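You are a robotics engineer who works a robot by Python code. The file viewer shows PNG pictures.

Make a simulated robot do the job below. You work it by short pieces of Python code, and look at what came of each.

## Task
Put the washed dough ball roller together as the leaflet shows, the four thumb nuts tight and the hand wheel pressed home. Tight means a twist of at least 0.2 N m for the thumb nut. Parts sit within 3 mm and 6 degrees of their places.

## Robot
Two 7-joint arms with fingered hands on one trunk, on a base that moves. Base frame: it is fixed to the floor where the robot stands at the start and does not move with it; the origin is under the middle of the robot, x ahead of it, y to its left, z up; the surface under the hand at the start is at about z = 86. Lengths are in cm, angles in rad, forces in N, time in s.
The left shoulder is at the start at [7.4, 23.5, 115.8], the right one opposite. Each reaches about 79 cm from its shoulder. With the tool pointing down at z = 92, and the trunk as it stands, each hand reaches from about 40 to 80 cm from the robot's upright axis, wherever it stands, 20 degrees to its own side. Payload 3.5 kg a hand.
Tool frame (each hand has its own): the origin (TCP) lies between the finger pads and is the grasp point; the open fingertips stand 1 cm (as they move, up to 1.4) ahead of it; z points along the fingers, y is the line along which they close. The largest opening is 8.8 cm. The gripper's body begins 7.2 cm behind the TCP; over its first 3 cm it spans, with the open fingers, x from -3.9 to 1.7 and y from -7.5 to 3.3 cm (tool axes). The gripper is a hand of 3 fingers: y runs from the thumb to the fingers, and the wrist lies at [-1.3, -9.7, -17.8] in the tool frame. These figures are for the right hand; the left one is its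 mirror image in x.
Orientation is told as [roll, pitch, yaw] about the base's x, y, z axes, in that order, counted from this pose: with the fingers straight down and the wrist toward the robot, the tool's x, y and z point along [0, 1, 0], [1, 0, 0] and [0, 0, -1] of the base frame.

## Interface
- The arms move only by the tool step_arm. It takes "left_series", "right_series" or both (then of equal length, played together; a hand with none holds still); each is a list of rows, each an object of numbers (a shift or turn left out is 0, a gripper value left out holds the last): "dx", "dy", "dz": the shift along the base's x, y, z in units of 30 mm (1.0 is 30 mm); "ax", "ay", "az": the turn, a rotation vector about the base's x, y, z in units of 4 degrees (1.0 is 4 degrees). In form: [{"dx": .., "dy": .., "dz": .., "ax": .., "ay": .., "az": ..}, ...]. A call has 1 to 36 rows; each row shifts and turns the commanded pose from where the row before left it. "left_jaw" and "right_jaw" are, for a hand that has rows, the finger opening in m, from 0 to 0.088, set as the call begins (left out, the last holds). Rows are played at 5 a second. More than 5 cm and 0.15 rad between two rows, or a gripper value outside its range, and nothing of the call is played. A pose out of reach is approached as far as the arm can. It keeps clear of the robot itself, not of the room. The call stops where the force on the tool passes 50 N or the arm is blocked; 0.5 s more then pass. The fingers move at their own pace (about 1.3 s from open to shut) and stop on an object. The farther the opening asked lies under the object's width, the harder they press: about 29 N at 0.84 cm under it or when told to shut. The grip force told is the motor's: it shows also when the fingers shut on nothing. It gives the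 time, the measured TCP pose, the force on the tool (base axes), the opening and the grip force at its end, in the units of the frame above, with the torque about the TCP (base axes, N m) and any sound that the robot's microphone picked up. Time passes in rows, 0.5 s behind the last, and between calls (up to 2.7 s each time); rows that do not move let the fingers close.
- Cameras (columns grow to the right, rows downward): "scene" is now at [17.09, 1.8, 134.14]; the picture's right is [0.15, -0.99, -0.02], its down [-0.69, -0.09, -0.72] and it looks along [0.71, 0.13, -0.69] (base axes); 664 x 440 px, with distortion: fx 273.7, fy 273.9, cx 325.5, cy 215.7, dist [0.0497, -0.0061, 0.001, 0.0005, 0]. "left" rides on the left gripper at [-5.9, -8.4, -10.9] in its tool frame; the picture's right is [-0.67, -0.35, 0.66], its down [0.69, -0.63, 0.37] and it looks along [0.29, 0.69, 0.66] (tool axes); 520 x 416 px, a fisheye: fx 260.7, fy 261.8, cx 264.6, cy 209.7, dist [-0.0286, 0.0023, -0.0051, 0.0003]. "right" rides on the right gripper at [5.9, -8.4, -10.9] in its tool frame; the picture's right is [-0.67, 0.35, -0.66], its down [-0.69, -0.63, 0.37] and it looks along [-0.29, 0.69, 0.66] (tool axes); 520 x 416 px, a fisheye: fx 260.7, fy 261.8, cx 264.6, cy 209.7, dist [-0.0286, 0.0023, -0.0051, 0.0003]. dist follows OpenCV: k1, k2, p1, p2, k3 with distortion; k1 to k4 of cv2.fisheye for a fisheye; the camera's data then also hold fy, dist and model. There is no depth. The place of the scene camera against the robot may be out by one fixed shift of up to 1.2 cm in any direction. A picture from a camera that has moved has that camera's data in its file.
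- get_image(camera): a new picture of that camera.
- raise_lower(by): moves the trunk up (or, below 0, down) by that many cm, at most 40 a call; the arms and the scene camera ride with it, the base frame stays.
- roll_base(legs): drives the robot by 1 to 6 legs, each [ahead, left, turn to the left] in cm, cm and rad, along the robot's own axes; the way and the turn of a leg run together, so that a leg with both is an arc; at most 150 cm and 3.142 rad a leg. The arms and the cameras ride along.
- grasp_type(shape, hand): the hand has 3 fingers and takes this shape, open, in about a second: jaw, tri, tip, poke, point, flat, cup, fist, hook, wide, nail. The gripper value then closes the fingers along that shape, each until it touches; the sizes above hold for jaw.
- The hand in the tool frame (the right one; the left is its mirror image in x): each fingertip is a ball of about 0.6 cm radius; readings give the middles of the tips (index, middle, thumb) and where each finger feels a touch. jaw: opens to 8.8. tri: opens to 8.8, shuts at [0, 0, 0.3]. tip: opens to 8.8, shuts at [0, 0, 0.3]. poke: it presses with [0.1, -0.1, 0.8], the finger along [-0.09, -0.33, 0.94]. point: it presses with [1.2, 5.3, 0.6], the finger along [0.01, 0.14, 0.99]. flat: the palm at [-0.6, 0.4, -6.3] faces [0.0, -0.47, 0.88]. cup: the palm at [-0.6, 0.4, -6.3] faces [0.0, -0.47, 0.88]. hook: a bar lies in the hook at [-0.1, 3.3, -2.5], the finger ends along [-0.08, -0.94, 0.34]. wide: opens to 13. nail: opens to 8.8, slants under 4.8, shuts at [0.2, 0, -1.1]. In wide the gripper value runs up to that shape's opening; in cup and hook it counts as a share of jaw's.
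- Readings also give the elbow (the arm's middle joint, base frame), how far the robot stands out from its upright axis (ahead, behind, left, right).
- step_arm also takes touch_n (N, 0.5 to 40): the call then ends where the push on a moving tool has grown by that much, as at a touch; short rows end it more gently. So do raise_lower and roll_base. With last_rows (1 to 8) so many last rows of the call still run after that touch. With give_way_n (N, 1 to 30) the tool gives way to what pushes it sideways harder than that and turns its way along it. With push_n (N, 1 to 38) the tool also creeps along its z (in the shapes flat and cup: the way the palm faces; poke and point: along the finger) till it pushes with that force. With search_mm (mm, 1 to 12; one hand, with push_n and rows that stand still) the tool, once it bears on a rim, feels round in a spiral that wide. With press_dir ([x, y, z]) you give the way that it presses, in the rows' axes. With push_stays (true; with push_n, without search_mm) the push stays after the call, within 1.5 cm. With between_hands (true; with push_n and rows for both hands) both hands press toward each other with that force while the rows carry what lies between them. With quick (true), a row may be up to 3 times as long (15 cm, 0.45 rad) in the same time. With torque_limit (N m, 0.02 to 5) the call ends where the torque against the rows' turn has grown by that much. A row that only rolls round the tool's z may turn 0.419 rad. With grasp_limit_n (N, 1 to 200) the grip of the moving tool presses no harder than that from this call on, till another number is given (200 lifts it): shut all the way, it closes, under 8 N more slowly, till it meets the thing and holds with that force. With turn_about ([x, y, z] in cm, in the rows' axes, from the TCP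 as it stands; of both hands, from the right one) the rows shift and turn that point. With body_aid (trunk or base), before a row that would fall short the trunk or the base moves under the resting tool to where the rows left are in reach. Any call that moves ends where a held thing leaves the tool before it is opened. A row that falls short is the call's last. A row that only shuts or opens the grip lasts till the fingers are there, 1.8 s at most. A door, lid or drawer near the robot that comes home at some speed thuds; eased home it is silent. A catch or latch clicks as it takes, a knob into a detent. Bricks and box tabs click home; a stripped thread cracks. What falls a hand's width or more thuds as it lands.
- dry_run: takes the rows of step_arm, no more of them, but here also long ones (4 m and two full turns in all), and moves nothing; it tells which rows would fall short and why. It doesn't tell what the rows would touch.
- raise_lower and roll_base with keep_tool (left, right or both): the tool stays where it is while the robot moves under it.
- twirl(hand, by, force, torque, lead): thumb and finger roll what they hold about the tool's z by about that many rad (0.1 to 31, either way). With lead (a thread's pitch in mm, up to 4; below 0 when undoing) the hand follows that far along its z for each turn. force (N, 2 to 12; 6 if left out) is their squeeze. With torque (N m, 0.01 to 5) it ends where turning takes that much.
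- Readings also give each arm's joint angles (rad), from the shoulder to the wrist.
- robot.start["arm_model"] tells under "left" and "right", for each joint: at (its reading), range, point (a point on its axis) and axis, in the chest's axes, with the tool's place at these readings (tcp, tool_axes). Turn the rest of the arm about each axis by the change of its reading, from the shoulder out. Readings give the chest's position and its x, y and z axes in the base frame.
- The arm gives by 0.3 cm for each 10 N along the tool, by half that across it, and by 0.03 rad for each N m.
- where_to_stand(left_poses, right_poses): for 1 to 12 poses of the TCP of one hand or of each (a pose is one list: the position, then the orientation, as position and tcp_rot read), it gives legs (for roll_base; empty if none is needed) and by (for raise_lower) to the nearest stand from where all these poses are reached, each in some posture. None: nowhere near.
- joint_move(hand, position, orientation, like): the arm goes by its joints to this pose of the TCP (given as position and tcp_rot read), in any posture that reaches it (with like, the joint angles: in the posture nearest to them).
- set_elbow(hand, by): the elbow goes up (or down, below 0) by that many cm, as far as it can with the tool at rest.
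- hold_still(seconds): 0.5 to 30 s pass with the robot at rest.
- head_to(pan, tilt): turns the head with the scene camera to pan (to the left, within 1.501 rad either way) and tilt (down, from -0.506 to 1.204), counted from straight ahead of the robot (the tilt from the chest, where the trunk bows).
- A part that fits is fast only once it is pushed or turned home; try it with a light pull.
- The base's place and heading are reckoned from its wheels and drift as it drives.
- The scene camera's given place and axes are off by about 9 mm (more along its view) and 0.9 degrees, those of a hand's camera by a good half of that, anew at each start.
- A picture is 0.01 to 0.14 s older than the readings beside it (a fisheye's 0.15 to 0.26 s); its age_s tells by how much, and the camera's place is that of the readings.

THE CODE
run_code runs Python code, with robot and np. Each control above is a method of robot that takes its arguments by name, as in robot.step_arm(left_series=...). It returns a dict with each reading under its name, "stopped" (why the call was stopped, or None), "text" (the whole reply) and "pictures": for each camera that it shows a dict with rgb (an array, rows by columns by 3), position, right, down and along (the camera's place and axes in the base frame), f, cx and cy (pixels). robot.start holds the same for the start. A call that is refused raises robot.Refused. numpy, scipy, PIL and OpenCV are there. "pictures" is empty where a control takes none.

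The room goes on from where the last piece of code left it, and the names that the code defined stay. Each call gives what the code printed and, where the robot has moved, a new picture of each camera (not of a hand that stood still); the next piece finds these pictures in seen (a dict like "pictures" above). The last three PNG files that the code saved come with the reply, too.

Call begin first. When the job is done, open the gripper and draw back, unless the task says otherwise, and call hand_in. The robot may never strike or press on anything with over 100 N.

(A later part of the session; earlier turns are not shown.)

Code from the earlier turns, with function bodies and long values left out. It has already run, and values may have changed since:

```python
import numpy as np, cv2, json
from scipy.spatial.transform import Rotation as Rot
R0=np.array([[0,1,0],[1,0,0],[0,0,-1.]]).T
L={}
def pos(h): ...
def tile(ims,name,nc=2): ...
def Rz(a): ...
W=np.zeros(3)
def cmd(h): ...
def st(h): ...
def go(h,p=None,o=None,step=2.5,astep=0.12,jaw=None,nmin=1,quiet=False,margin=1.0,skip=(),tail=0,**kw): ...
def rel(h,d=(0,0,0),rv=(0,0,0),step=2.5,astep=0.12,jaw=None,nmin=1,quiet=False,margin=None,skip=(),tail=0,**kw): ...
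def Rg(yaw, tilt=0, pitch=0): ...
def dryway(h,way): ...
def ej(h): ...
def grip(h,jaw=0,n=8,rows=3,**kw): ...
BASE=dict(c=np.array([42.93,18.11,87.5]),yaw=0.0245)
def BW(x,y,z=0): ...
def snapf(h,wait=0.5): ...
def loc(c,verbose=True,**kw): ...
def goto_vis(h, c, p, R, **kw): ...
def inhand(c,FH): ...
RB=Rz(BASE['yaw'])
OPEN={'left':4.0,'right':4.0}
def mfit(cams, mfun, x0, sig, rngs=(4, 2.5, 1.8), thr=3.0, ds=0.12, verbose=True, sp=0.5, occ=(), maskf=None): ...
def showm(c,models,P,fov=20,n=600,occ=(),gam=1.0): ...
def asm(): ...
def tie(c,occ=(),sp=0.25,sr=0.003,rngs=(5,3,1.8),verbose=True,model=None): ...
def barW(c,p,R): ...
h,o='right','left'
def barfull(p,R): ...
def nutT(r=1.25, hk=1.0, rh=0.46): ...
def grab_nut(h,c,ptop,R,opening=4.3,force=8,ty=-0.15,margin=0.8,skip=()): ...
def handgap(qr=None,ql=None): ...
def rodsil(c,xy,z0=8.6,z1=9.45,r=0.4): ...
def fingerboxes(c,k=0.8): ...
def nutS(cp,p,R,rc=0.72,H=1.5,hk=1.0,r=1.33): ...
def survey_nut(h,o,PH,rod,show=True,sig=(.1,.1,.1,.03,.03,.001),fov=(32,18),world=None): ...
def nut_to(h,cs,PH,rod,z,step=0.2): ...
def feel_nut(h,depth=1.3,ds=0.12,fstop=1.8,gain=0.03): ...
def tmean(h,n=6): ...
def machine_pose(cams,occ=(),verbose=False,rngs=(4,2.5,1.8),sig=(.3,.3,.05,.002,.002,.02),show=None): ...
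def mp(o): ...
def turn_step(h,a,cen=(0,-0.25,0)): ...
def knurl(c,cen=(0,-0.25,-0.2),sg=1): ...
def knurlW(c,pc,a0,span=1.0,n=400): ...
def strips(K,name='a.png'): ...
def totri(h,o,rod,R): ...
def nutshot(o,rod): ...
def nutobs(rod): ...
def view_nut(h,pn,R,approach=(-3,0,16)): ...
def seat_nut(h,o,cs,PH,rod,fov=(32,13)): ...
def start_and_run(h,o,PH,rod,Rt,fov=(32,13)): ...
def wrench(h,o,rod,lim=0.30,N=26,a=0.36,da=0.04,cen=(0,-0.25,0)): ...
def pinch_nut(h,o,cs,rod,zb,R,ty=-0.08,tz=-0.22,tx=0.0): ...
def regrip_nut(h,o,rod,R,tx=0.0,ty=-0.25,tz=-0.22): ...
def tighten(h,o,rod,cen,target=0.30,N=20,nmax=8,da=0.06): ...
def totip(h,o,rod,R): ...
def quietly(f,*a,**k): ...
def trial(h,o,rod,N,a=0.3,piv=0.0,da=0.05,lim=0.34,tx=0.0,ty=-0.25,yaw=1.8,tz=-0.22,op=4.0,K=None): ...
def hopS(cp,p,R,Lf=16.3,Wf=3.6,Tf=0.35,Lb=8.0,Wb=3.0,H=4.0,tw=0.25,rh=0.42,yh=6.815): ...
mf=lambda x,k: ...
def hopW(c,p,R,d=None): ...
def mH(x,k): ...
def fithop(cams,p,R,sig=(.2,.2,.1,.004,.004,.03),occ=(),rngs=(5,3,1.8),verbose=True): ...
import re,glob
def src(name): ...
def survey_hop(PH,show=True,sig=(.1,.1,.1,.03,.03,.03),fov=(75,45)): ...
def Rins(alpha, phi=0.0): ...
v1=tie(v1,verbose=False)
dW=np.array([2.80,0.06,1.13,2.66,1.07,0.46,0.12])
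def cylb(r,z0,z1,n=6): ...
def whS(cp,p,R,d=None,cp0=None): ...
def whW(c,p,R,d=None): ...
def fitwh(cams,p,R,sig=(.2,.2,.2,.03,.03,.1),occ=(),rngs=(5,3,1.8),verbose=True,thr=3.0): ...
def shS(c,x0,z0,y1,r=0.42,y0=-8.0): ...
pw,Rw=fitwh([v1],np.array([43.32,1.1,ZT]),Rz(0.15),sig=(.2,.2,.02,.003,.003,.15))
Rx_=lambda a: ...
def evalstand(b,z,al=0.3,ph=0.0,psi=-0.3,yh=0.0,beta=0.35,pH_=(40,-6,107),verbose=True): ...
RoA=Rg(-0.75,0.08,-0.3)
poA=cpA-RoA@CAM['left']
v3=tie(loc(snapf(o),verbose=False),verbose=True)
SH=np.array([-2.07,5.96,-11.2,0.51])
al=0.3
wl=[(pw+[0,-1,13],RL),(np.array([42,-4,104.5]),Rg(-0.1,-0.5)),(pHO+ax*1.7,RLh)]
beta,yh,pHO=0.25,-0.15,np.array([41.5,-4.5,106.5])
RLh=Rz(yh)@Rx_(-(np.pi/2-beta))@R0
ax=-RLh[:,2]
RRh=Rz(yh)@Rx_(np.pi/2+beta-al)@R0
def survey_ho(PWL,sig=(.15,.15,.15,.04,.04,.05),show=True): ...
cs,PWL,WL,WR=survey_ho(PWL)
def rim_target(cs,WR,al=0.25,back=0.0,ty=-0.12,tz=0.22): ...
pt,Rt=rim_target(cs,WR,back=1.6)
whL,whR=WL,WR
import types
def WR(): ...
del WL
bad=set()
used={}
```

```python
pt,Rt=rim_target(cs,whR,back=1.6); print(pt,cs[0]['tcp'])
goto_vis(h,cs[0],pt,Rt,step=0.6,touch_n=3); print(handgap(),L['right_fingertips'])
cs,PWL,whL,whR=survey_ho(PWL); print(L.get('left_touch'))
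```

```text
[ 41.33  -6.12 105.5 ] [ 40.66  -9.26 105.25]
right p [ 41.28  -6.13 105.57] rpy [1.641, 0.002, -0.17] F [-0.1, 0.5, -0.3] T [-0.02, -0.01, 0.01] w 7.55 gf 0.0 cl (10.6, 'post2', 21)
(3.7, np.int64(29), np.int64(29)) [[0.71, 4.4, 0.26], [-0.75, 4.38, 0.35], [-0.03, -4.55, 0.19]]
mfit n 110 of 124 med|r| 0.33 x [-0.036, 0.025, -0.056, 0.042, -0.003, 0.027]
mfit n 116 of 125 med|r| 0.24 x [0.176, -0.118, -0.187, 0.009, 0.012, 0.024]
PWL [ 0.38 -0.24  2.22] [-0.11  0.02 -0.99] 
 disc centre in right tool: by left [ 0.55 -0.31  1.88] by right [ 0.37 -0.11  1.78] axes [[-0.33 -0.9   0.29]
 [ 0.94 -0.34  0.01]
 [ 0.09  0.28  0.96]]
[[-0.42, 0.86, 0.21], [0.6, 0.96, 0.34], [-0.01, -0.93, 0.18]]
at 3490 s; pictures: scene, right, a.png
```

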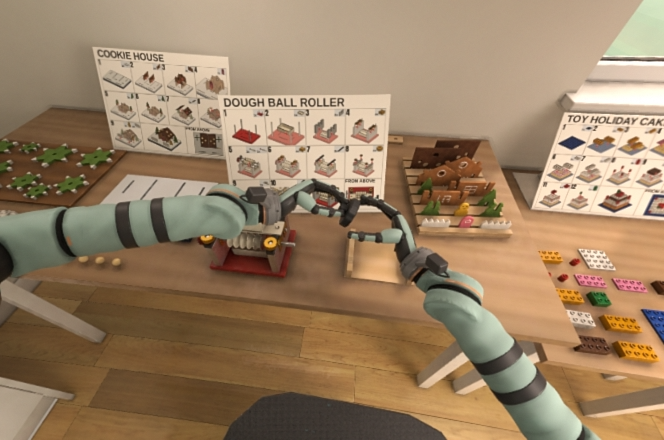

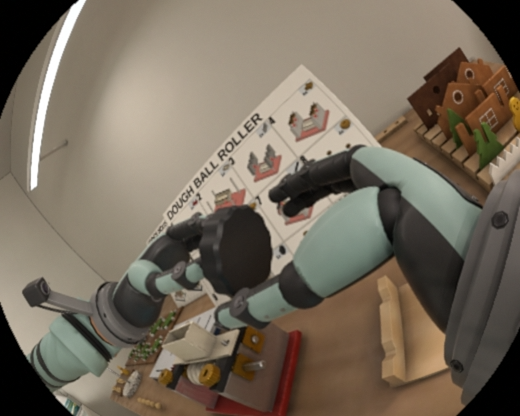

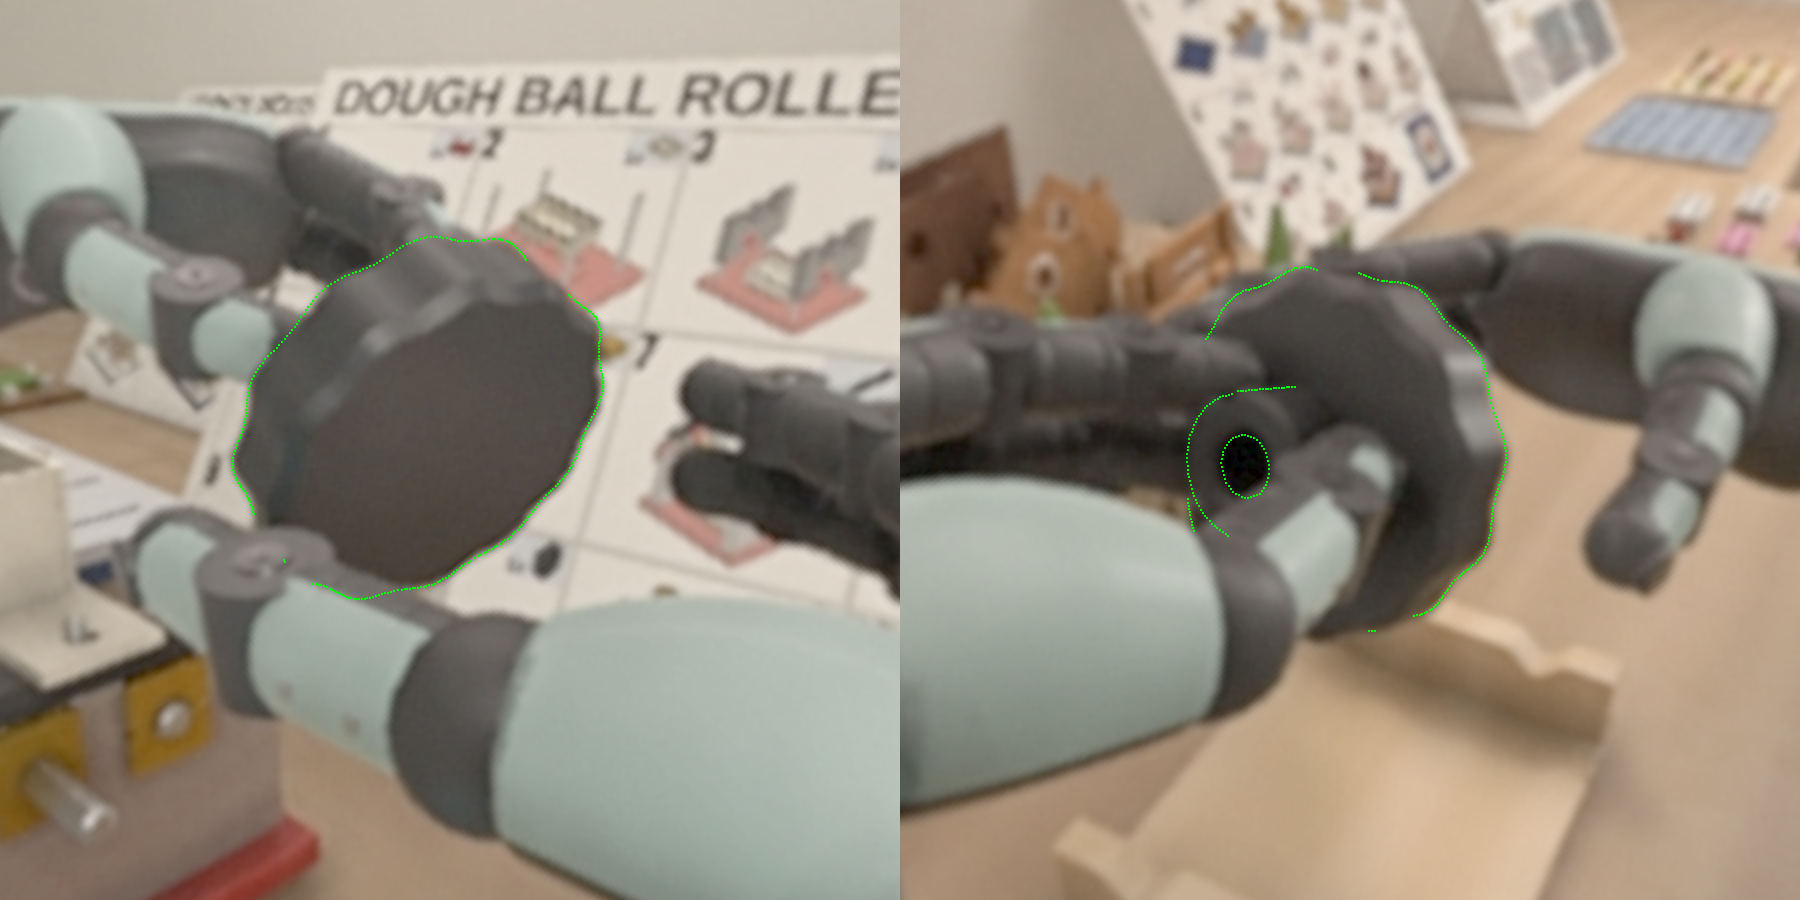

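```python
pm_=(whL[0]*0.35+whR[0]*0.65)
pt,Rt=rim_target(cs,(pm_,whR[1]),al=0.27,ty=-0.2,tz=0.2)
r=goto_vis(h,cs[0],pt,Rt,step=0.5,touch_n=3,jaw=6.8)
if not r['stopped']:
    grip(h,0,12,5); st(o); print(L.get('left_touch'))
    OPEN[h]=5.6
    c=snapf(h,0); p5,R5=fitwh([c],pm_,whR[1],sig=(.3,.3,.3,.05,.05,.05),rngs=(7,4,2.5,1.8))
    print(c['R'].T@(p5+R5@[0,0,.565]-c['tcp']),c['R'].T@R5)
    c2_=snapf(o,0)
    tile([showm(c,[whW(c,p5,R5)],p5,45,900,gam=.6),showm(c2_,[whW(c2_,p5,R5)],p5,45,900,gam=.6)],'a.png')
```

```text
right p [ 41.85  -4.46 106.13] rpy [1.676, 0.013, -0.181] F [-0.5, 0.3, -0.1] T [0.01, 0.0, 0.01] w 6.93 gf 0.1 cl (11.0, 'post2', 21)
right p [ 41.87  -4.49 106.11] rpy [1.676, 0.013, -0.181] F [0.41, 0.07, 0.07] T [-0.01, -0.03, -0.01] w 4.85 gf 11.9 cl (11.0, 'post2', 21)
   tips [[0.71, 2.7, 0.35], [-0.66, 2.81, 0.3], [0.1, -3.44, 0.21]] ['left_touch: [[-0.44, 0.75, 0.26], [0.61, 1.06, 0.2], [0.19, -1.05, 0.24]]', 'right_touch: [[0.56, 2.52, 0.33], [-0.71, 2.51, 0.29], [0.01, -3.02, 0.18]]']
left p [ 41.83  -2.84 106.96] rpy [-1.314, 0.0, -0.145] F [-0.05, -0.17, -0.36] T [-0.01, 0.01, 0.01] w 1.5 gf 9.7 cl (6.3, 'hopbox', 21)
[[-0.44, 0.75, 0.26], [0.61, 1.06, 0.2], [0.19, -1.05, 0.24]]
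mfit n 67 of 82 med|r| 0.18 x [-0.021, -0.093, -0.106, -0.021, 0.02, -0.018]
[-0.13 -0.32  0.03] [[-0.32 -0.92  0.24]
 [ 0.95 -0.32  0.01]
 [ 0.07  0.23  0.97]]
at 3493 s; pictures: scene, right, a.png
```

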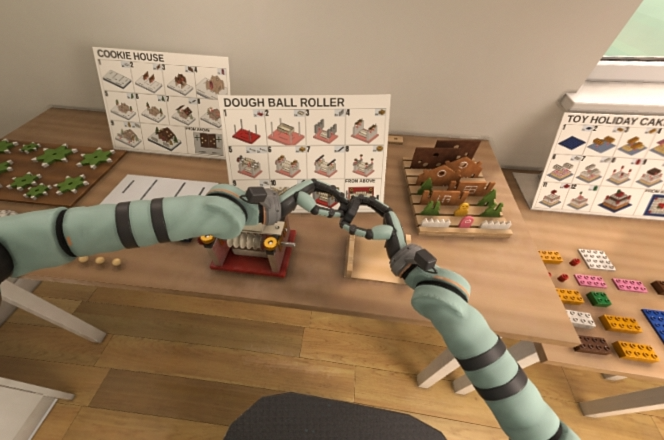

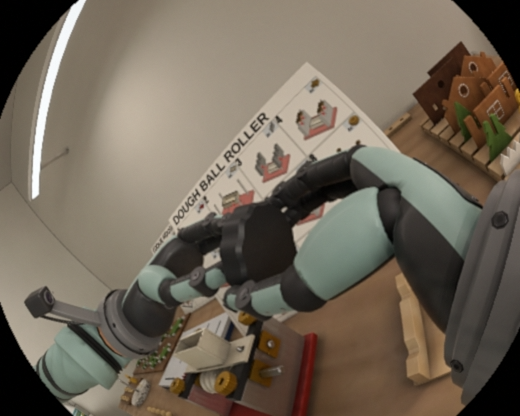

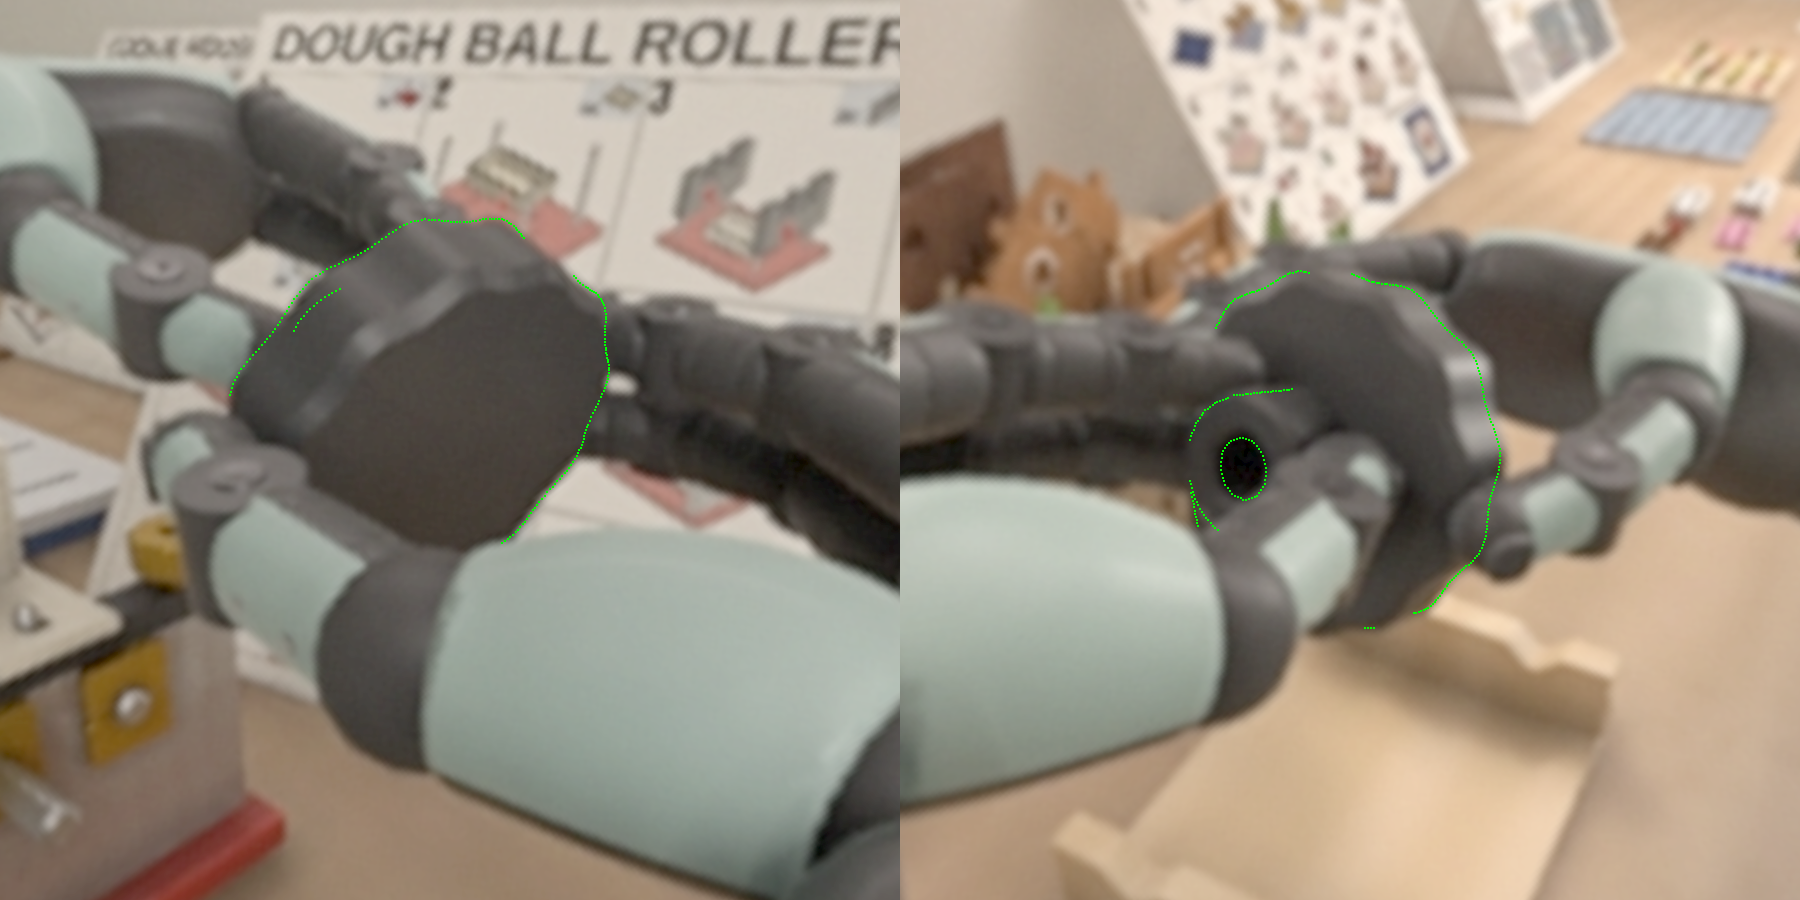

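```python
aW=R5[:,2]
rel(h,jaw=6.6,nmin=2,quiet=True)
rel(h,-aW*0.27+c['R']@[-0.05,0,0],step=0.2,quiet=True)
grip(h,0,12,5); st(o)
c=snapf(h,0); p5,R5=fitwh([c],p5,R5,sig=(.3,.3,.3,.05,.05,.05),rngs=(7,4,2.5,1.8))
cen=c['R'].T@(p5+R5@[0,0,.565]-c['tcp']); at=c['R'].T@R5[:,2]; print(cen,at,[round(float((np.array(t)-cen)@at),2) for t in L['right_touch']])
c2_=snapf(o,0)
tile([showm(c,[whW(c,p5,R5)],p5,45,900,gam=.6),showm(c2_,[whW(c2_,p5,R5)],p5,45,900,gam=.6)],'a.png')
```

```text
right p [ 41.63  -4.8  105.94] rpy [1.676, 0.013, -0.181] F [-0.21, -0.2, 0.13] T [0.0, -0.02, -0.01] w 4.95 gf 11.8 cl (10.9, 'post2', 21)
   tips [[0.72, 2.91, 0.28], [-0.68, 3.01, 0.3], [-0.04, -3.31, 0.36]] ['left_touch: [[-0.43, 0.84, 0.29], [0.59, 1.02, 0.3], [0.05, -1.03, 0.21]]', 'right_touch: [[0.56, 2.61, 0.44], [-0.71, 2.58, 0.32], [-0.02, -2.87, 0.35]]']
left p [ 41.85  -2.81 106.95] rpy [-1.314, 0.0, -0.145] F [0.17, 0.02, -0.9] T [0.02, 0.05, -0.01] w 1.43 gf 8.7 cl (6.3, 'hopbox', 21)
mfit n 64 of 83 med|r| 0.24 x [0.061, 0.065, -0.08, 0.017, -0.021, 0.01]
[-0.13 -0.17  0.38] [ 0.26 -0.    0.97] [0.23, -0.22, 0.01]
at 3497 s; pictures: scene, a.png
```

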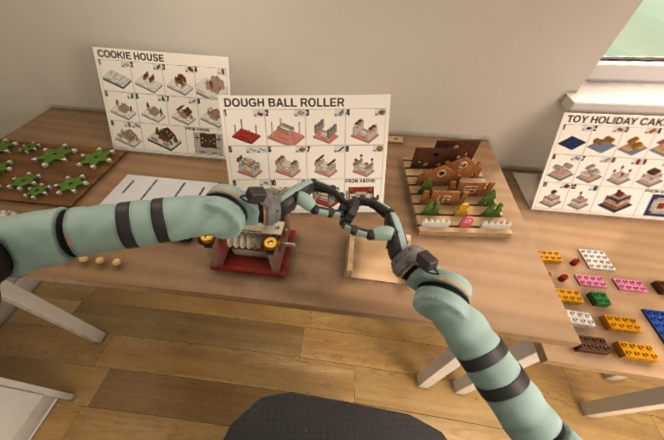

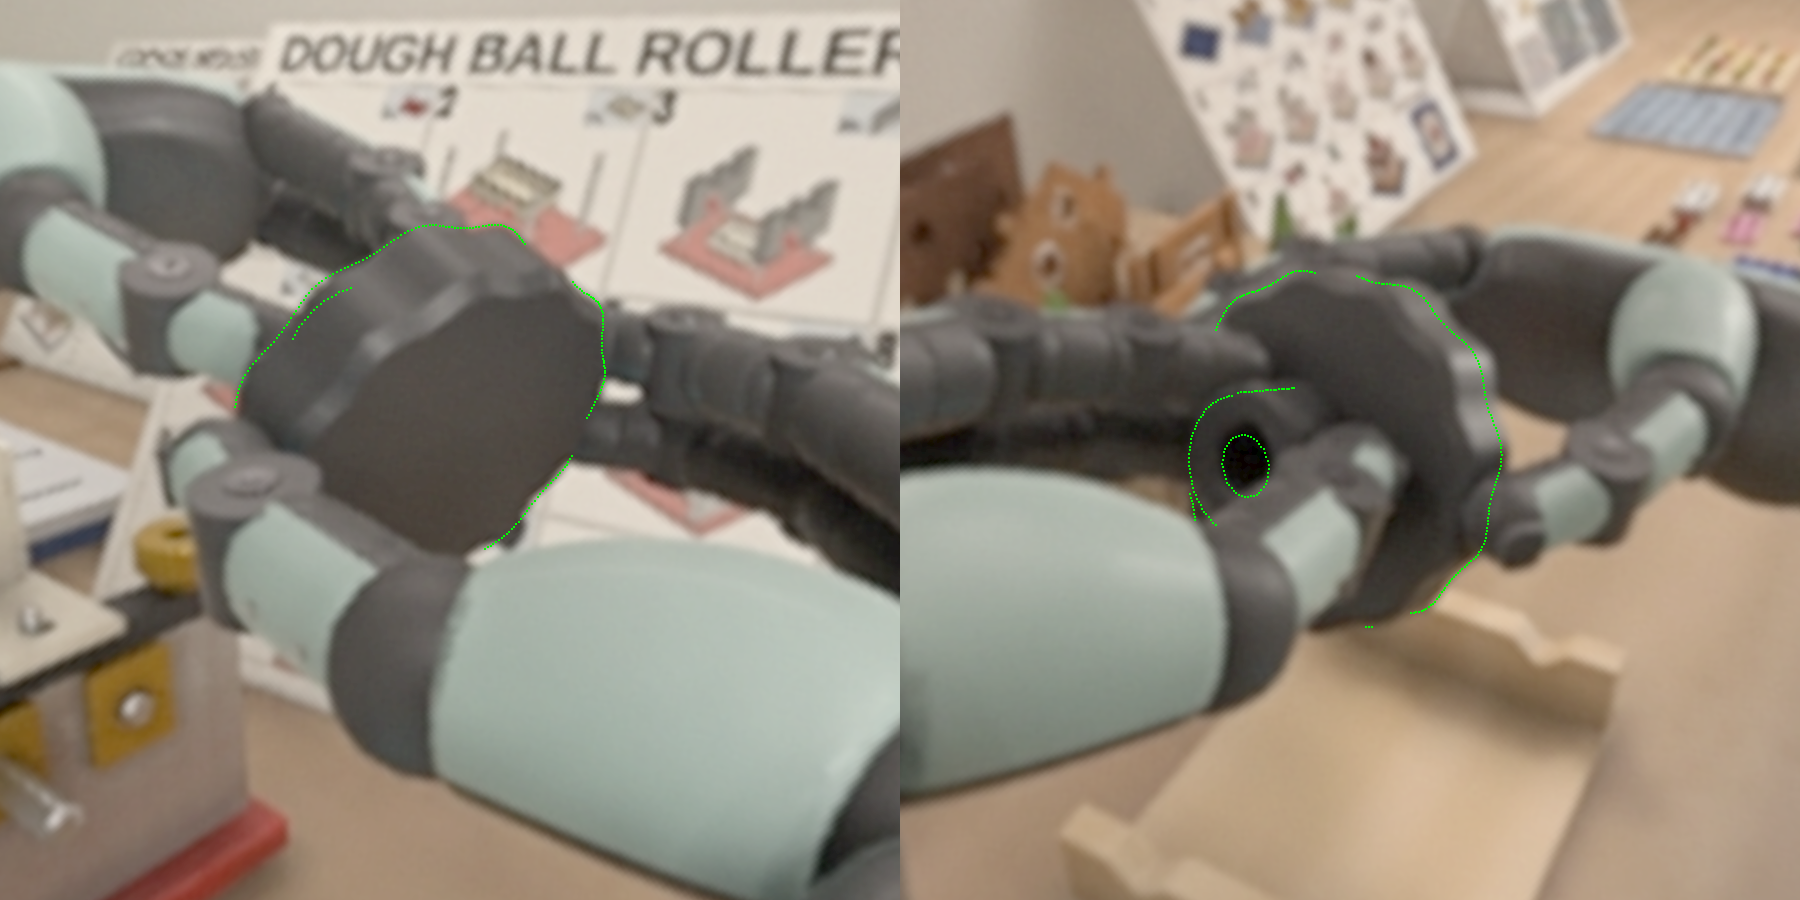

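```python
PWR=(c['R'].T@(p5-c['tcp']),c['R'].T@R5)
rel(o,jaw=3.2,nmin=3,quiet=True); OPEN[o]=3.2; st(h); print(L.get('right_touch'))
rel(o,ax*3.5,step=0.7)
def survey_r(PWR,show=True):
    cs=[snapf(h),snapf(o,0)]
    p,R=fitwh([cs[0]],*inhand(cs[0],PWR),sig=(.15,.15,.15,.05,.05,.05),rngs=(5,3,1.8))
    PWR=(cs[0]['R'].T@(p-cs[0]['tcp']),cs[0]['R'].T@R)
    pl,Rl=fitwh([cs[1]],p,R,sig=(.3,.3,.3,.05,.05,.05),occ=fingerboxes(cs[0]),rngs=(5,3,1.8))
    print('centre',PWR[0]+PWR[1]@[0,0,.565],'axis',PWR[1][:,2],'by left',cs[0]['R'].T@(pl+Rl@[0,0,.565]-cs[0]['tcp']),cs[0]['R'].T@Rl[:,2],L.get('right_touch'))
    if show: tile([showm(cs[0],[whW(cs[0],p,R)],p,45,900,gam=.6),showm(cs[1],[whW(cs[1],pl,Rl)],p,45,900,gam=.6)],'a.png')
    return cs,PWR
cs,PWR=survey_r(PWR)
```

```text
right p [ 41.64  -4.82 105.91] rpy [1.674, 0.013, -0.181] F [-0.09, 0.05, 0.25] T [-0.01, 0.01, 0.01] w 4.91 gf 11.9 cl (10.9, 'post2', 21)
[[0.65, 2.58, 0.48], [-0.76, 2.63, 0.27], [0.03, -2.91, 0.31]]
left p [ 42.11   0.41 107.78] rpy [-1.316, 0.003, -0.148] F [-1.3, -0.3, 0.4] T [-0.01, 0.0, 0.0] w 3.11 gf 0.0 cl (5.9, 'hopbox', 21)
mfit n 67 of 80 med|r| 0.18 x [-0.011, -0.001, -0.036, -0.018, 0.012, -0.004]
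mfit n 119 of 141 med|r| 0.29 x [-0.089, 0.112, 0.209, 0.028, -0.017, -0.011]
centre [-0.16 -0.18  0.37] axis [0.24 0.   0.97] by left [ 0.03 -0.29  0.48] [ 0.27 -0.01  0.96] [[0.57, 2.66, 0.42], [-0.65, 2.57, 0.28], [0.05, -2.92, 0.35]]
at 3501 s; pictures: scene, left, a.png
```

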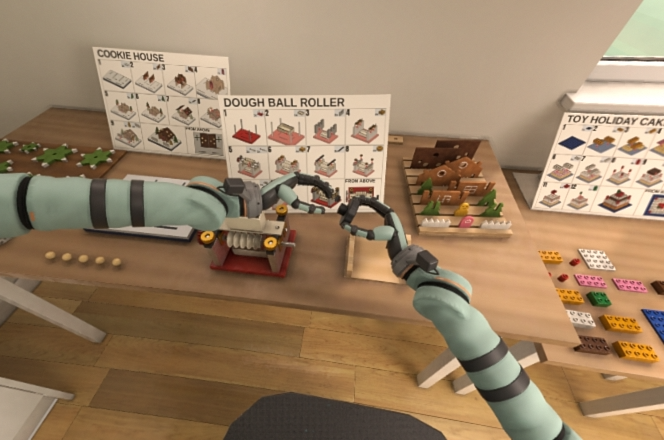

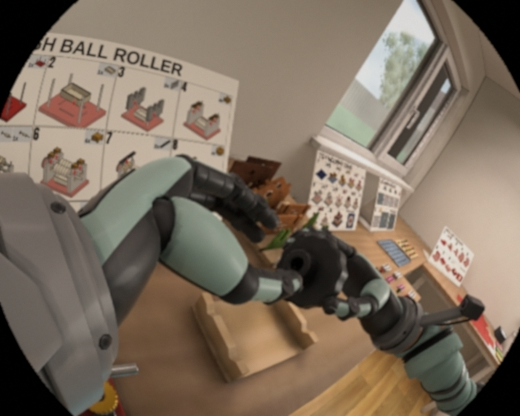

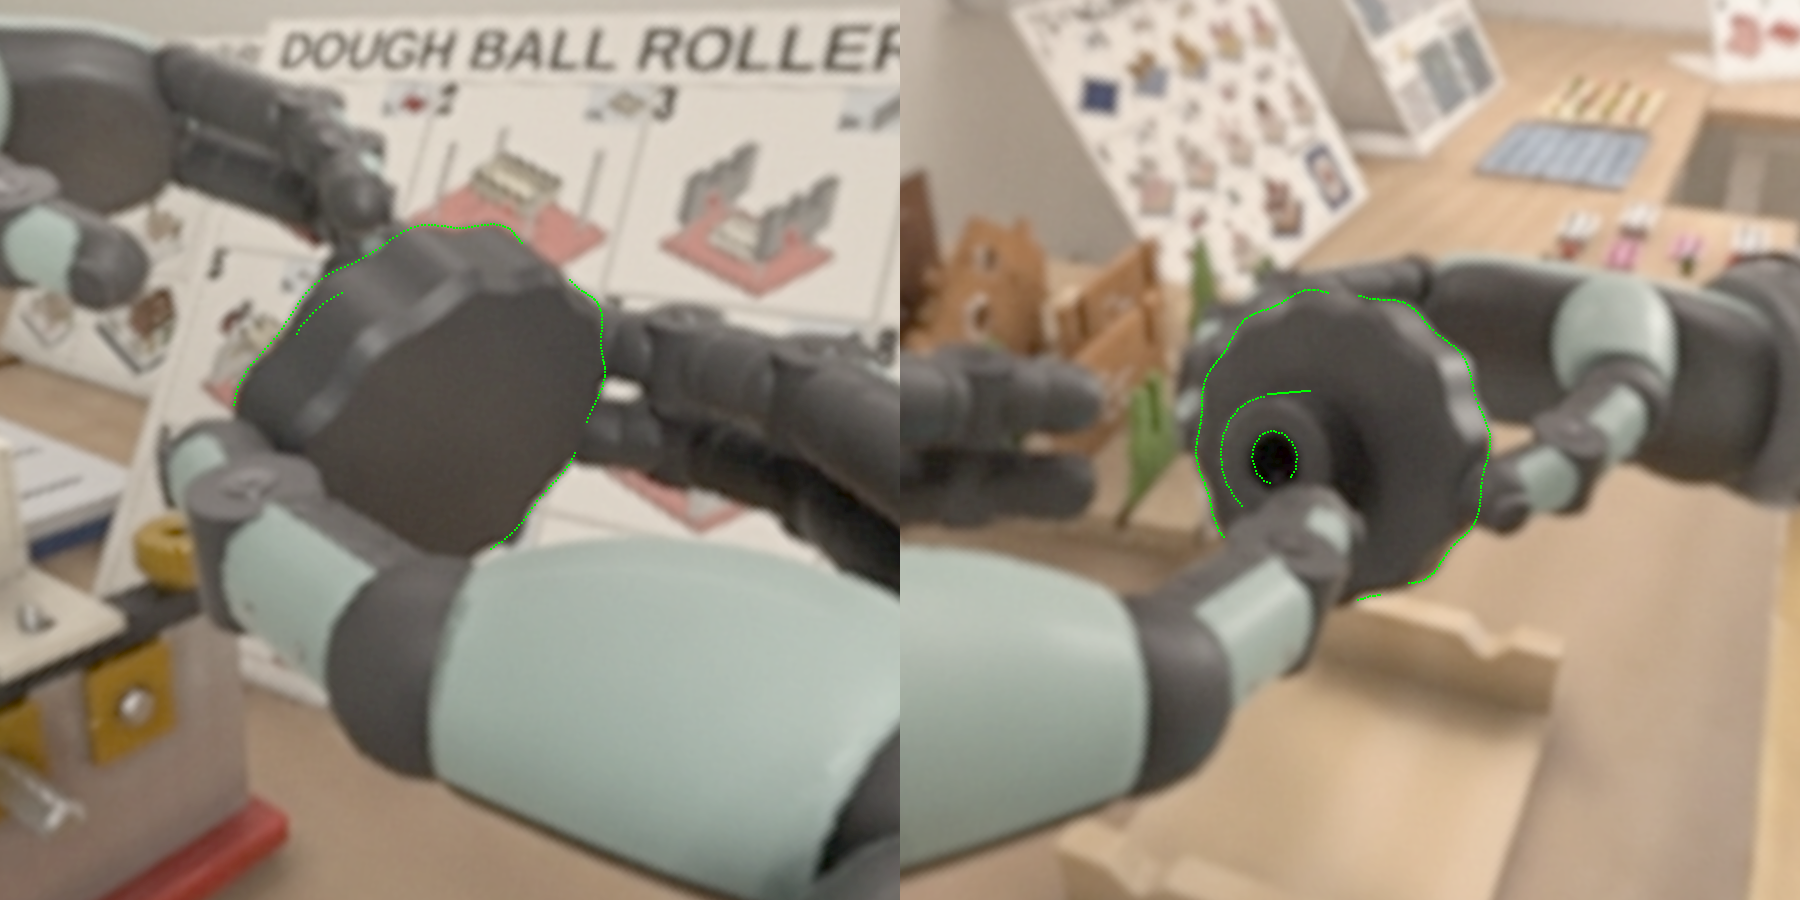

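```python
def wheel_tool(PWR,yh,dx=0,dz=0,Rref=None):
    # tool pose with the hub face at machine-local y=yh on the shaft's axis
    Rt=Rins(0.25) if Rref is None else Rref
    a=Rt@PWR[1][:,2]; v=np.cross(a,RB[:,1]); Rt=Rot.from_rotvec(v).as_matrix()@Rt
    return BW(SH[0]+dx,yh,SH[1]+dz)-Rt@(PWR[0]+PWR[1]@[0,0,2.66]),Rt
wl=[(np.array([44,6,110.]),Rg(-0.3,-0.7)),(poA+[-2,0,6],RoA),(poA,RoA)]
a=dryway(o,wl)
pt,Rt=wheel_tool(PWR,-12.8); print(pt)
wr=[(pt+[0,-4,7],Rt),(pt+[0,-2,0.5],Rt),(pt,Rt)]
a2=dryway(h,wr); print(handgap(a2[-1],a[-1]),handgap(None,a[1]))
```

```text
11 ['every row is in reach']
   [ 44.   6. 110.] (6.7, 'hopbox', 21) err 0.0 q [ 2.09  1.18 -2.39  1.94  0.65  0.23  2.  ]
   [ 46.39   9.15 108.82] (9.5, 'hopbox', 30) err 0.001 q [ 2.32  0.77 -2.53  1.73 -0.8   0.53  2.84]
   [ 48.39   9.15 102.82] (4.8, 'hopbox', 30) err 0.0 q [ 2.16  0.7  -2.52  1.63 -0.8   0.43  2.86]
[41.41  2.85 93.6 ]
6 ['every row is in reach']
   [ 41.41  -1.15 100.6 ] (9.5, 'post1', 22) err 0.0 q [ 0.46  0.45 -0.77  1.85  0.64 -0.46  1.64]
   [41.41  0.85 94.1 ] (2.7, 'post1', 22) err 0.0 q [ 0.45  0.38 -0.86  1.63  0.56 -0.25  1.53]
   [41.41  2.85 93.6 ] (2.0, 'post1', 22) err 0.0 q [ 0.45  0.31 -0.85  1.58  0.53 -0.25  1.52]
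(9.5, np.int64(29), np.int64(29)) (10.5, np.int64(29), np.int64(29))
at 3501 s; pictures: scene
```

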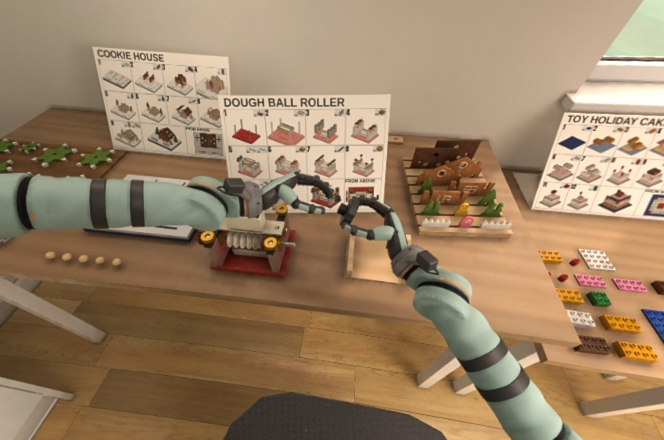

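```python
wl=[(np.array([40.5,2,108.5]),Rg(0.1,-0.75)),(np.array([42,5,109.]),Rg(-0.1,0)),(poA+[-2,0,6],RoA),(poA,RoA)]
a=dryway(o,wl); print([handgap(None,q_) for q_ in a])
if a[-1][5]<-0.5:
    go(o,*wl[0],step=2,jaw=2.0,quiet=True); OPEN[o]=2.0; ej(o)
    go(o,*wl[1],step=2,quiet=True); ej(o); go(o,*wl[2],step=2,quiet=True); ej(o)
    go(h,*wr[0],step=1.5,astep=0.08,quiet=True); go(h,*wr[1],step=1.0,touch_n=4,quiet=True); go(h,*wr[2],step=0.6,touch_n=3,skip=('shaft',)); ej(h)
    go(o,*wl[3],step=1.5,margin=2); print(handgap(),L.get('right_touch'))
```

```text
14 ['every row is in reach']
   [ 40.5   2.  108.5] (6.8, 'hopbox', 21) err 0.001 q [ 0.8   1.11 -0.78  2.3   1.05 -1.13  2.06]
   [ 42.   5. 109.] (12.1, 'hopbox', 30) err 0.0 q [ 1.29  1.02 -1.08  2.18  1.49 -1.76  1.86]
   [ 46.39   9.15 108.82] (9.5, 'hopbox', 30) err 0.0 q [ 1.29  0.98 -1.    1.74  1.89 -1.68  0.75]
   [ 48.39   9.15 102.82] (4.8, 'hopbox', 30) err 0.0 q [ 1.19  0.89 -1.01  1.64  1.73 -1.58  0.65]
[(4.9, np.int64(29), np.int64(29)), (5.8, np.int64(30), np.int64(30)), (9.1, np.int64(30), np.int64(30)), (11.6, np.int64(29), np.int64(27)), (10.7, np.int64(29), np.int64(23))]
   q [0.833, 1.126, -0.829, 2.306, 1.021, -1.098, 2.087] elbow [ 17.59  40.07 117.88]
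   q [1.325, 1.03, -1.119, 2.176, 1.494, -1.733, 1.866] elbow [ 24.65  34.97 125.9 ]
   q [1.316, 0.995, -1.037, 1.752, 1.892, -1.641, 0.744] elbow [ 25.22  34.08 125.32]
right p [41.42  2.95 93.68] rpy [1.327, -0.001, 0.024] F [0.1, -0.8, 0.5] T [0.01, 0.0, 0.01] w 4.88 gf 12.0 cl (2.2, 'post1', 22)
   q [0.445, 0.302, -0.846, 1.578, 0.546, -0.253, 1.492] elbow [ 13.86 -37.27  98.52]
left p [ 48.5    9.04 102.59] rpy [0.078, 0.301, -0.724] F [0.0, -0.3, -0.5] T [0.01, 0.04, 0.0] w 2.14 gf 0.0 cl (4.8, 'nutFR', 29)
(9.4, np.int64(29), np.int64(29)) [[0.64, 2.6, 0.35], [-0.69, 2.74, 0.33], [0.1, -2.97, 0.26]]
at 3514 s; pictures: scene, right, left
```

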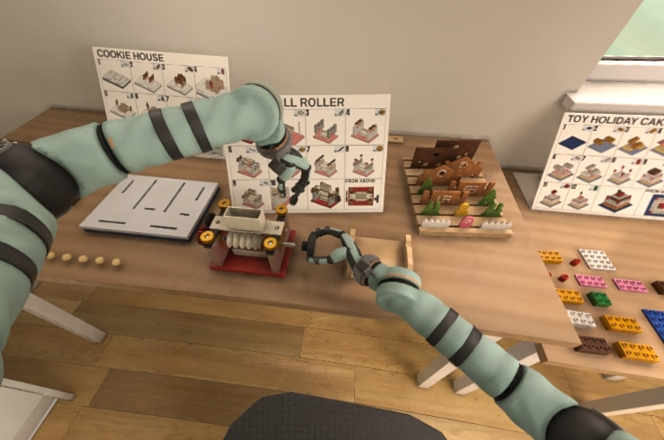

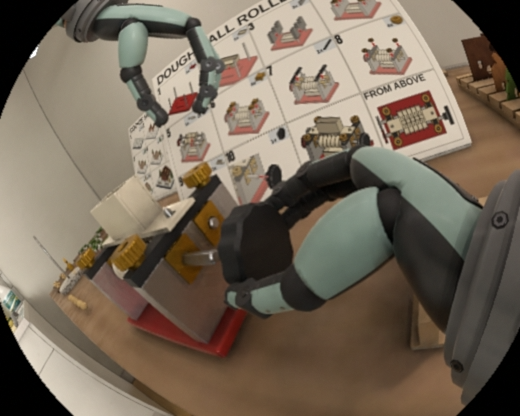

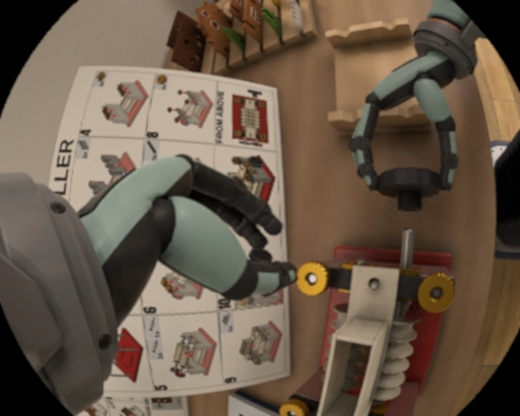

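```python
def survey_wh(PWR,show=True,fov=(40,26),sig=(.15,.15,.15,.04,.04,.04),held=True,pR=None):
    cs=[loc(snapf(h),verbose=False),loc(snapf(o,0),verbose=False)]
    p,R=inhand(cs[0],PWR) if pR is None else pR; oc=whW(cs[0],p,R)[1]
    cs=[tie(cs[0],oc+fingerboxes(cs[1]),verbose=False),tie(cs[1],oc+fingerboxes(cs[0]),verbose=False)]
    if pR is None: p,R=inhand(cs[0],PWR)
    p,R=fitwh(cs,p,R,sig=sig,occ=fingerboxes(cs[0]),rngs=(4,2.5,1.8))
    PW=(cs[0]['R'].T@(p-cs[0]['tcp']),cs[0]['R'].T@R)
    hub=RB.T@(p+R@[0,0,2.66]-BASE['c'])
    print('  hub face y %.2f  off x %.2f z %.2f'%(hub[1],hub[0]-SH[0],hub[2]-SH[1]),'axis',np.round(RB.T@R[:,2],3).tolist(),'in hand',PW[0]+PW[1]@[0,0,.565],np.round(PW[1][:,2],3).tolist(),'F',L.get(h+'_mean force'))
    if show: tile([showm(c,[whW(c,p,R),shS(c,*SH)],BW(SH[0],hub[1]-.5,SH[1]),f,900,gam=.6) for c,f in zip(cs,fov)],'a.png')
    return cs,PW,hub,(p,R)
cs,PW1,hub,pR=survey_wh(PWR)
```

```text
mfit n 212 of 240 med|r| 0.34 x [0.049, 0.164, 0.049, 0.09, -0.057, -0.006]
  hub face y -12.70  off x -0.05 z 0.26 axis [-0.024, 0.995, 0.097] in hand [-0.07 -0.12  0.52] [0.336, -0.024, 0.941] F [-0.21, -0.23, 0.05]
at 3515 s; pictures: scene, a.png
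```

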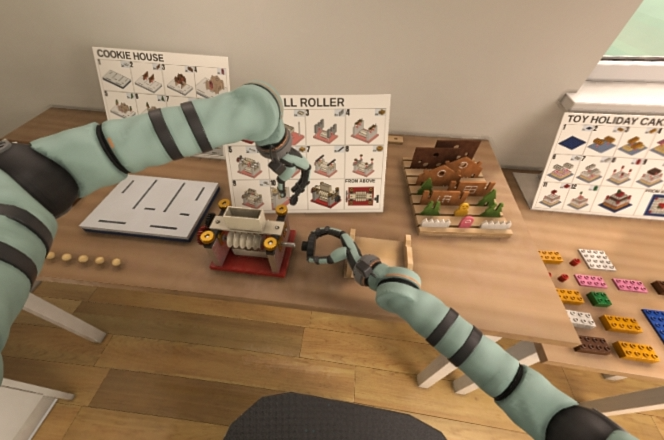

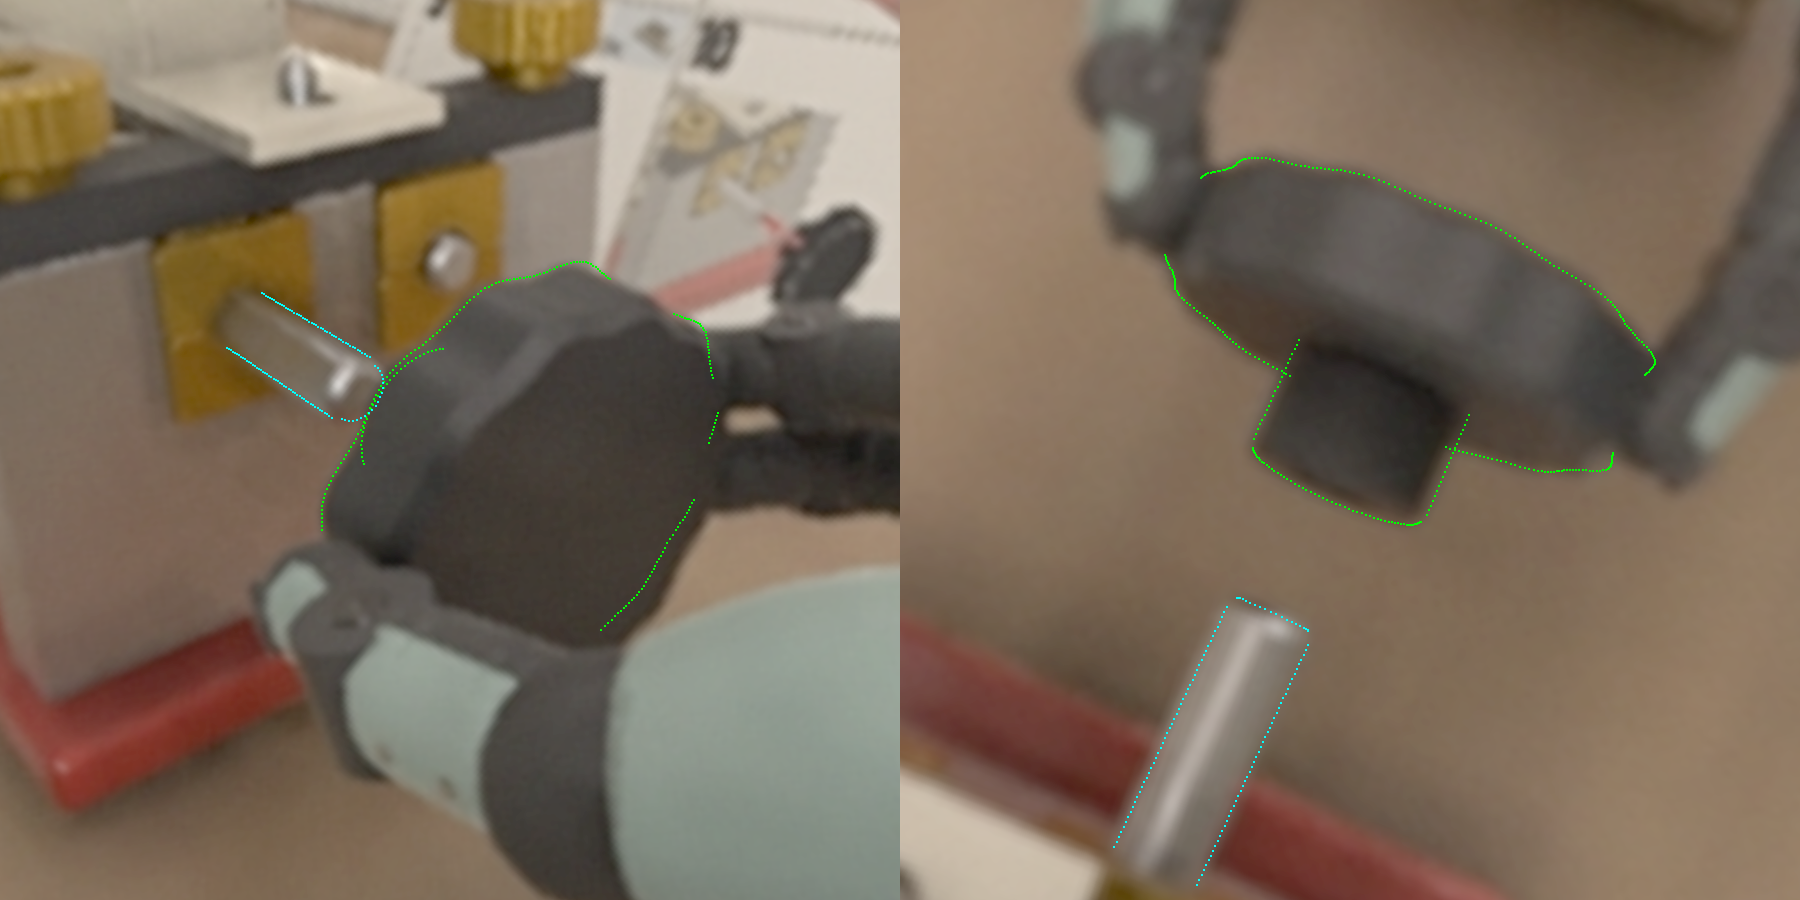

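```python
def posew(p,R,x):
    Q=R@Rot.from_rotvec(x[3:6]).as_matrix(); return p+R@[0,0,.57]+x[:3]-Q@[0,0,.57],Q
p0_,R0w=inhand(cs[0],PWR)
cams_=cs+[v1,v3]
def mm(x,k):
    d=dW+np.r_[x[12:17],0,x[17]]
    return whW(cams_[k],*(posew(p0_,R0w,x[:6]) if k<2 else posew(pw,Rw,x[6:12])),d)
x=mfit(cams_[:3],mm,np.zeros(18),[.2,.2,.2,.05,.05,.05, .1,.1,.05,.003,.003,.03, .1,.02,.1,.1,.05,.05],rngs=(8,5,3,1.8),occ=fingerboxes(cs[0]))
d_=dW+np.r_[x[12:17],0,x[17]]; print(d_); p,R=posew(p0_,R0w,x[:6]); print(RB.T@(p+R@[0,0,d_[3]]-BASE['c'])-[SH[0],0,SH[1]],RB.T@R[:,2])
tile([showm(c,[mm(x,k),shS(c,*SH)],BW(SH[0],-13.5,SH[1]),f_,900,gam=.6) for k,(c,f_) in enumerate(zip(cs,(40,26)))],'a.png')
```

```text
mfit n 338 of 388 med|r| 0.21 x [0.089, 0.109, 0.008, 0.071, -0.049, -0.009, -0.038, 0.009, -0.002, 0.0, 0.0, -0.002, -0.01, 0.004, 0.085, 0.049, -0.022, -0.03]
[2.79 0.06 1.22 2.71 1.05 0.46 0.09]
[ -0.01 -12.7    0.18] [-0.02  1.    0.08]
at 3515 s; pictures: a.png
```

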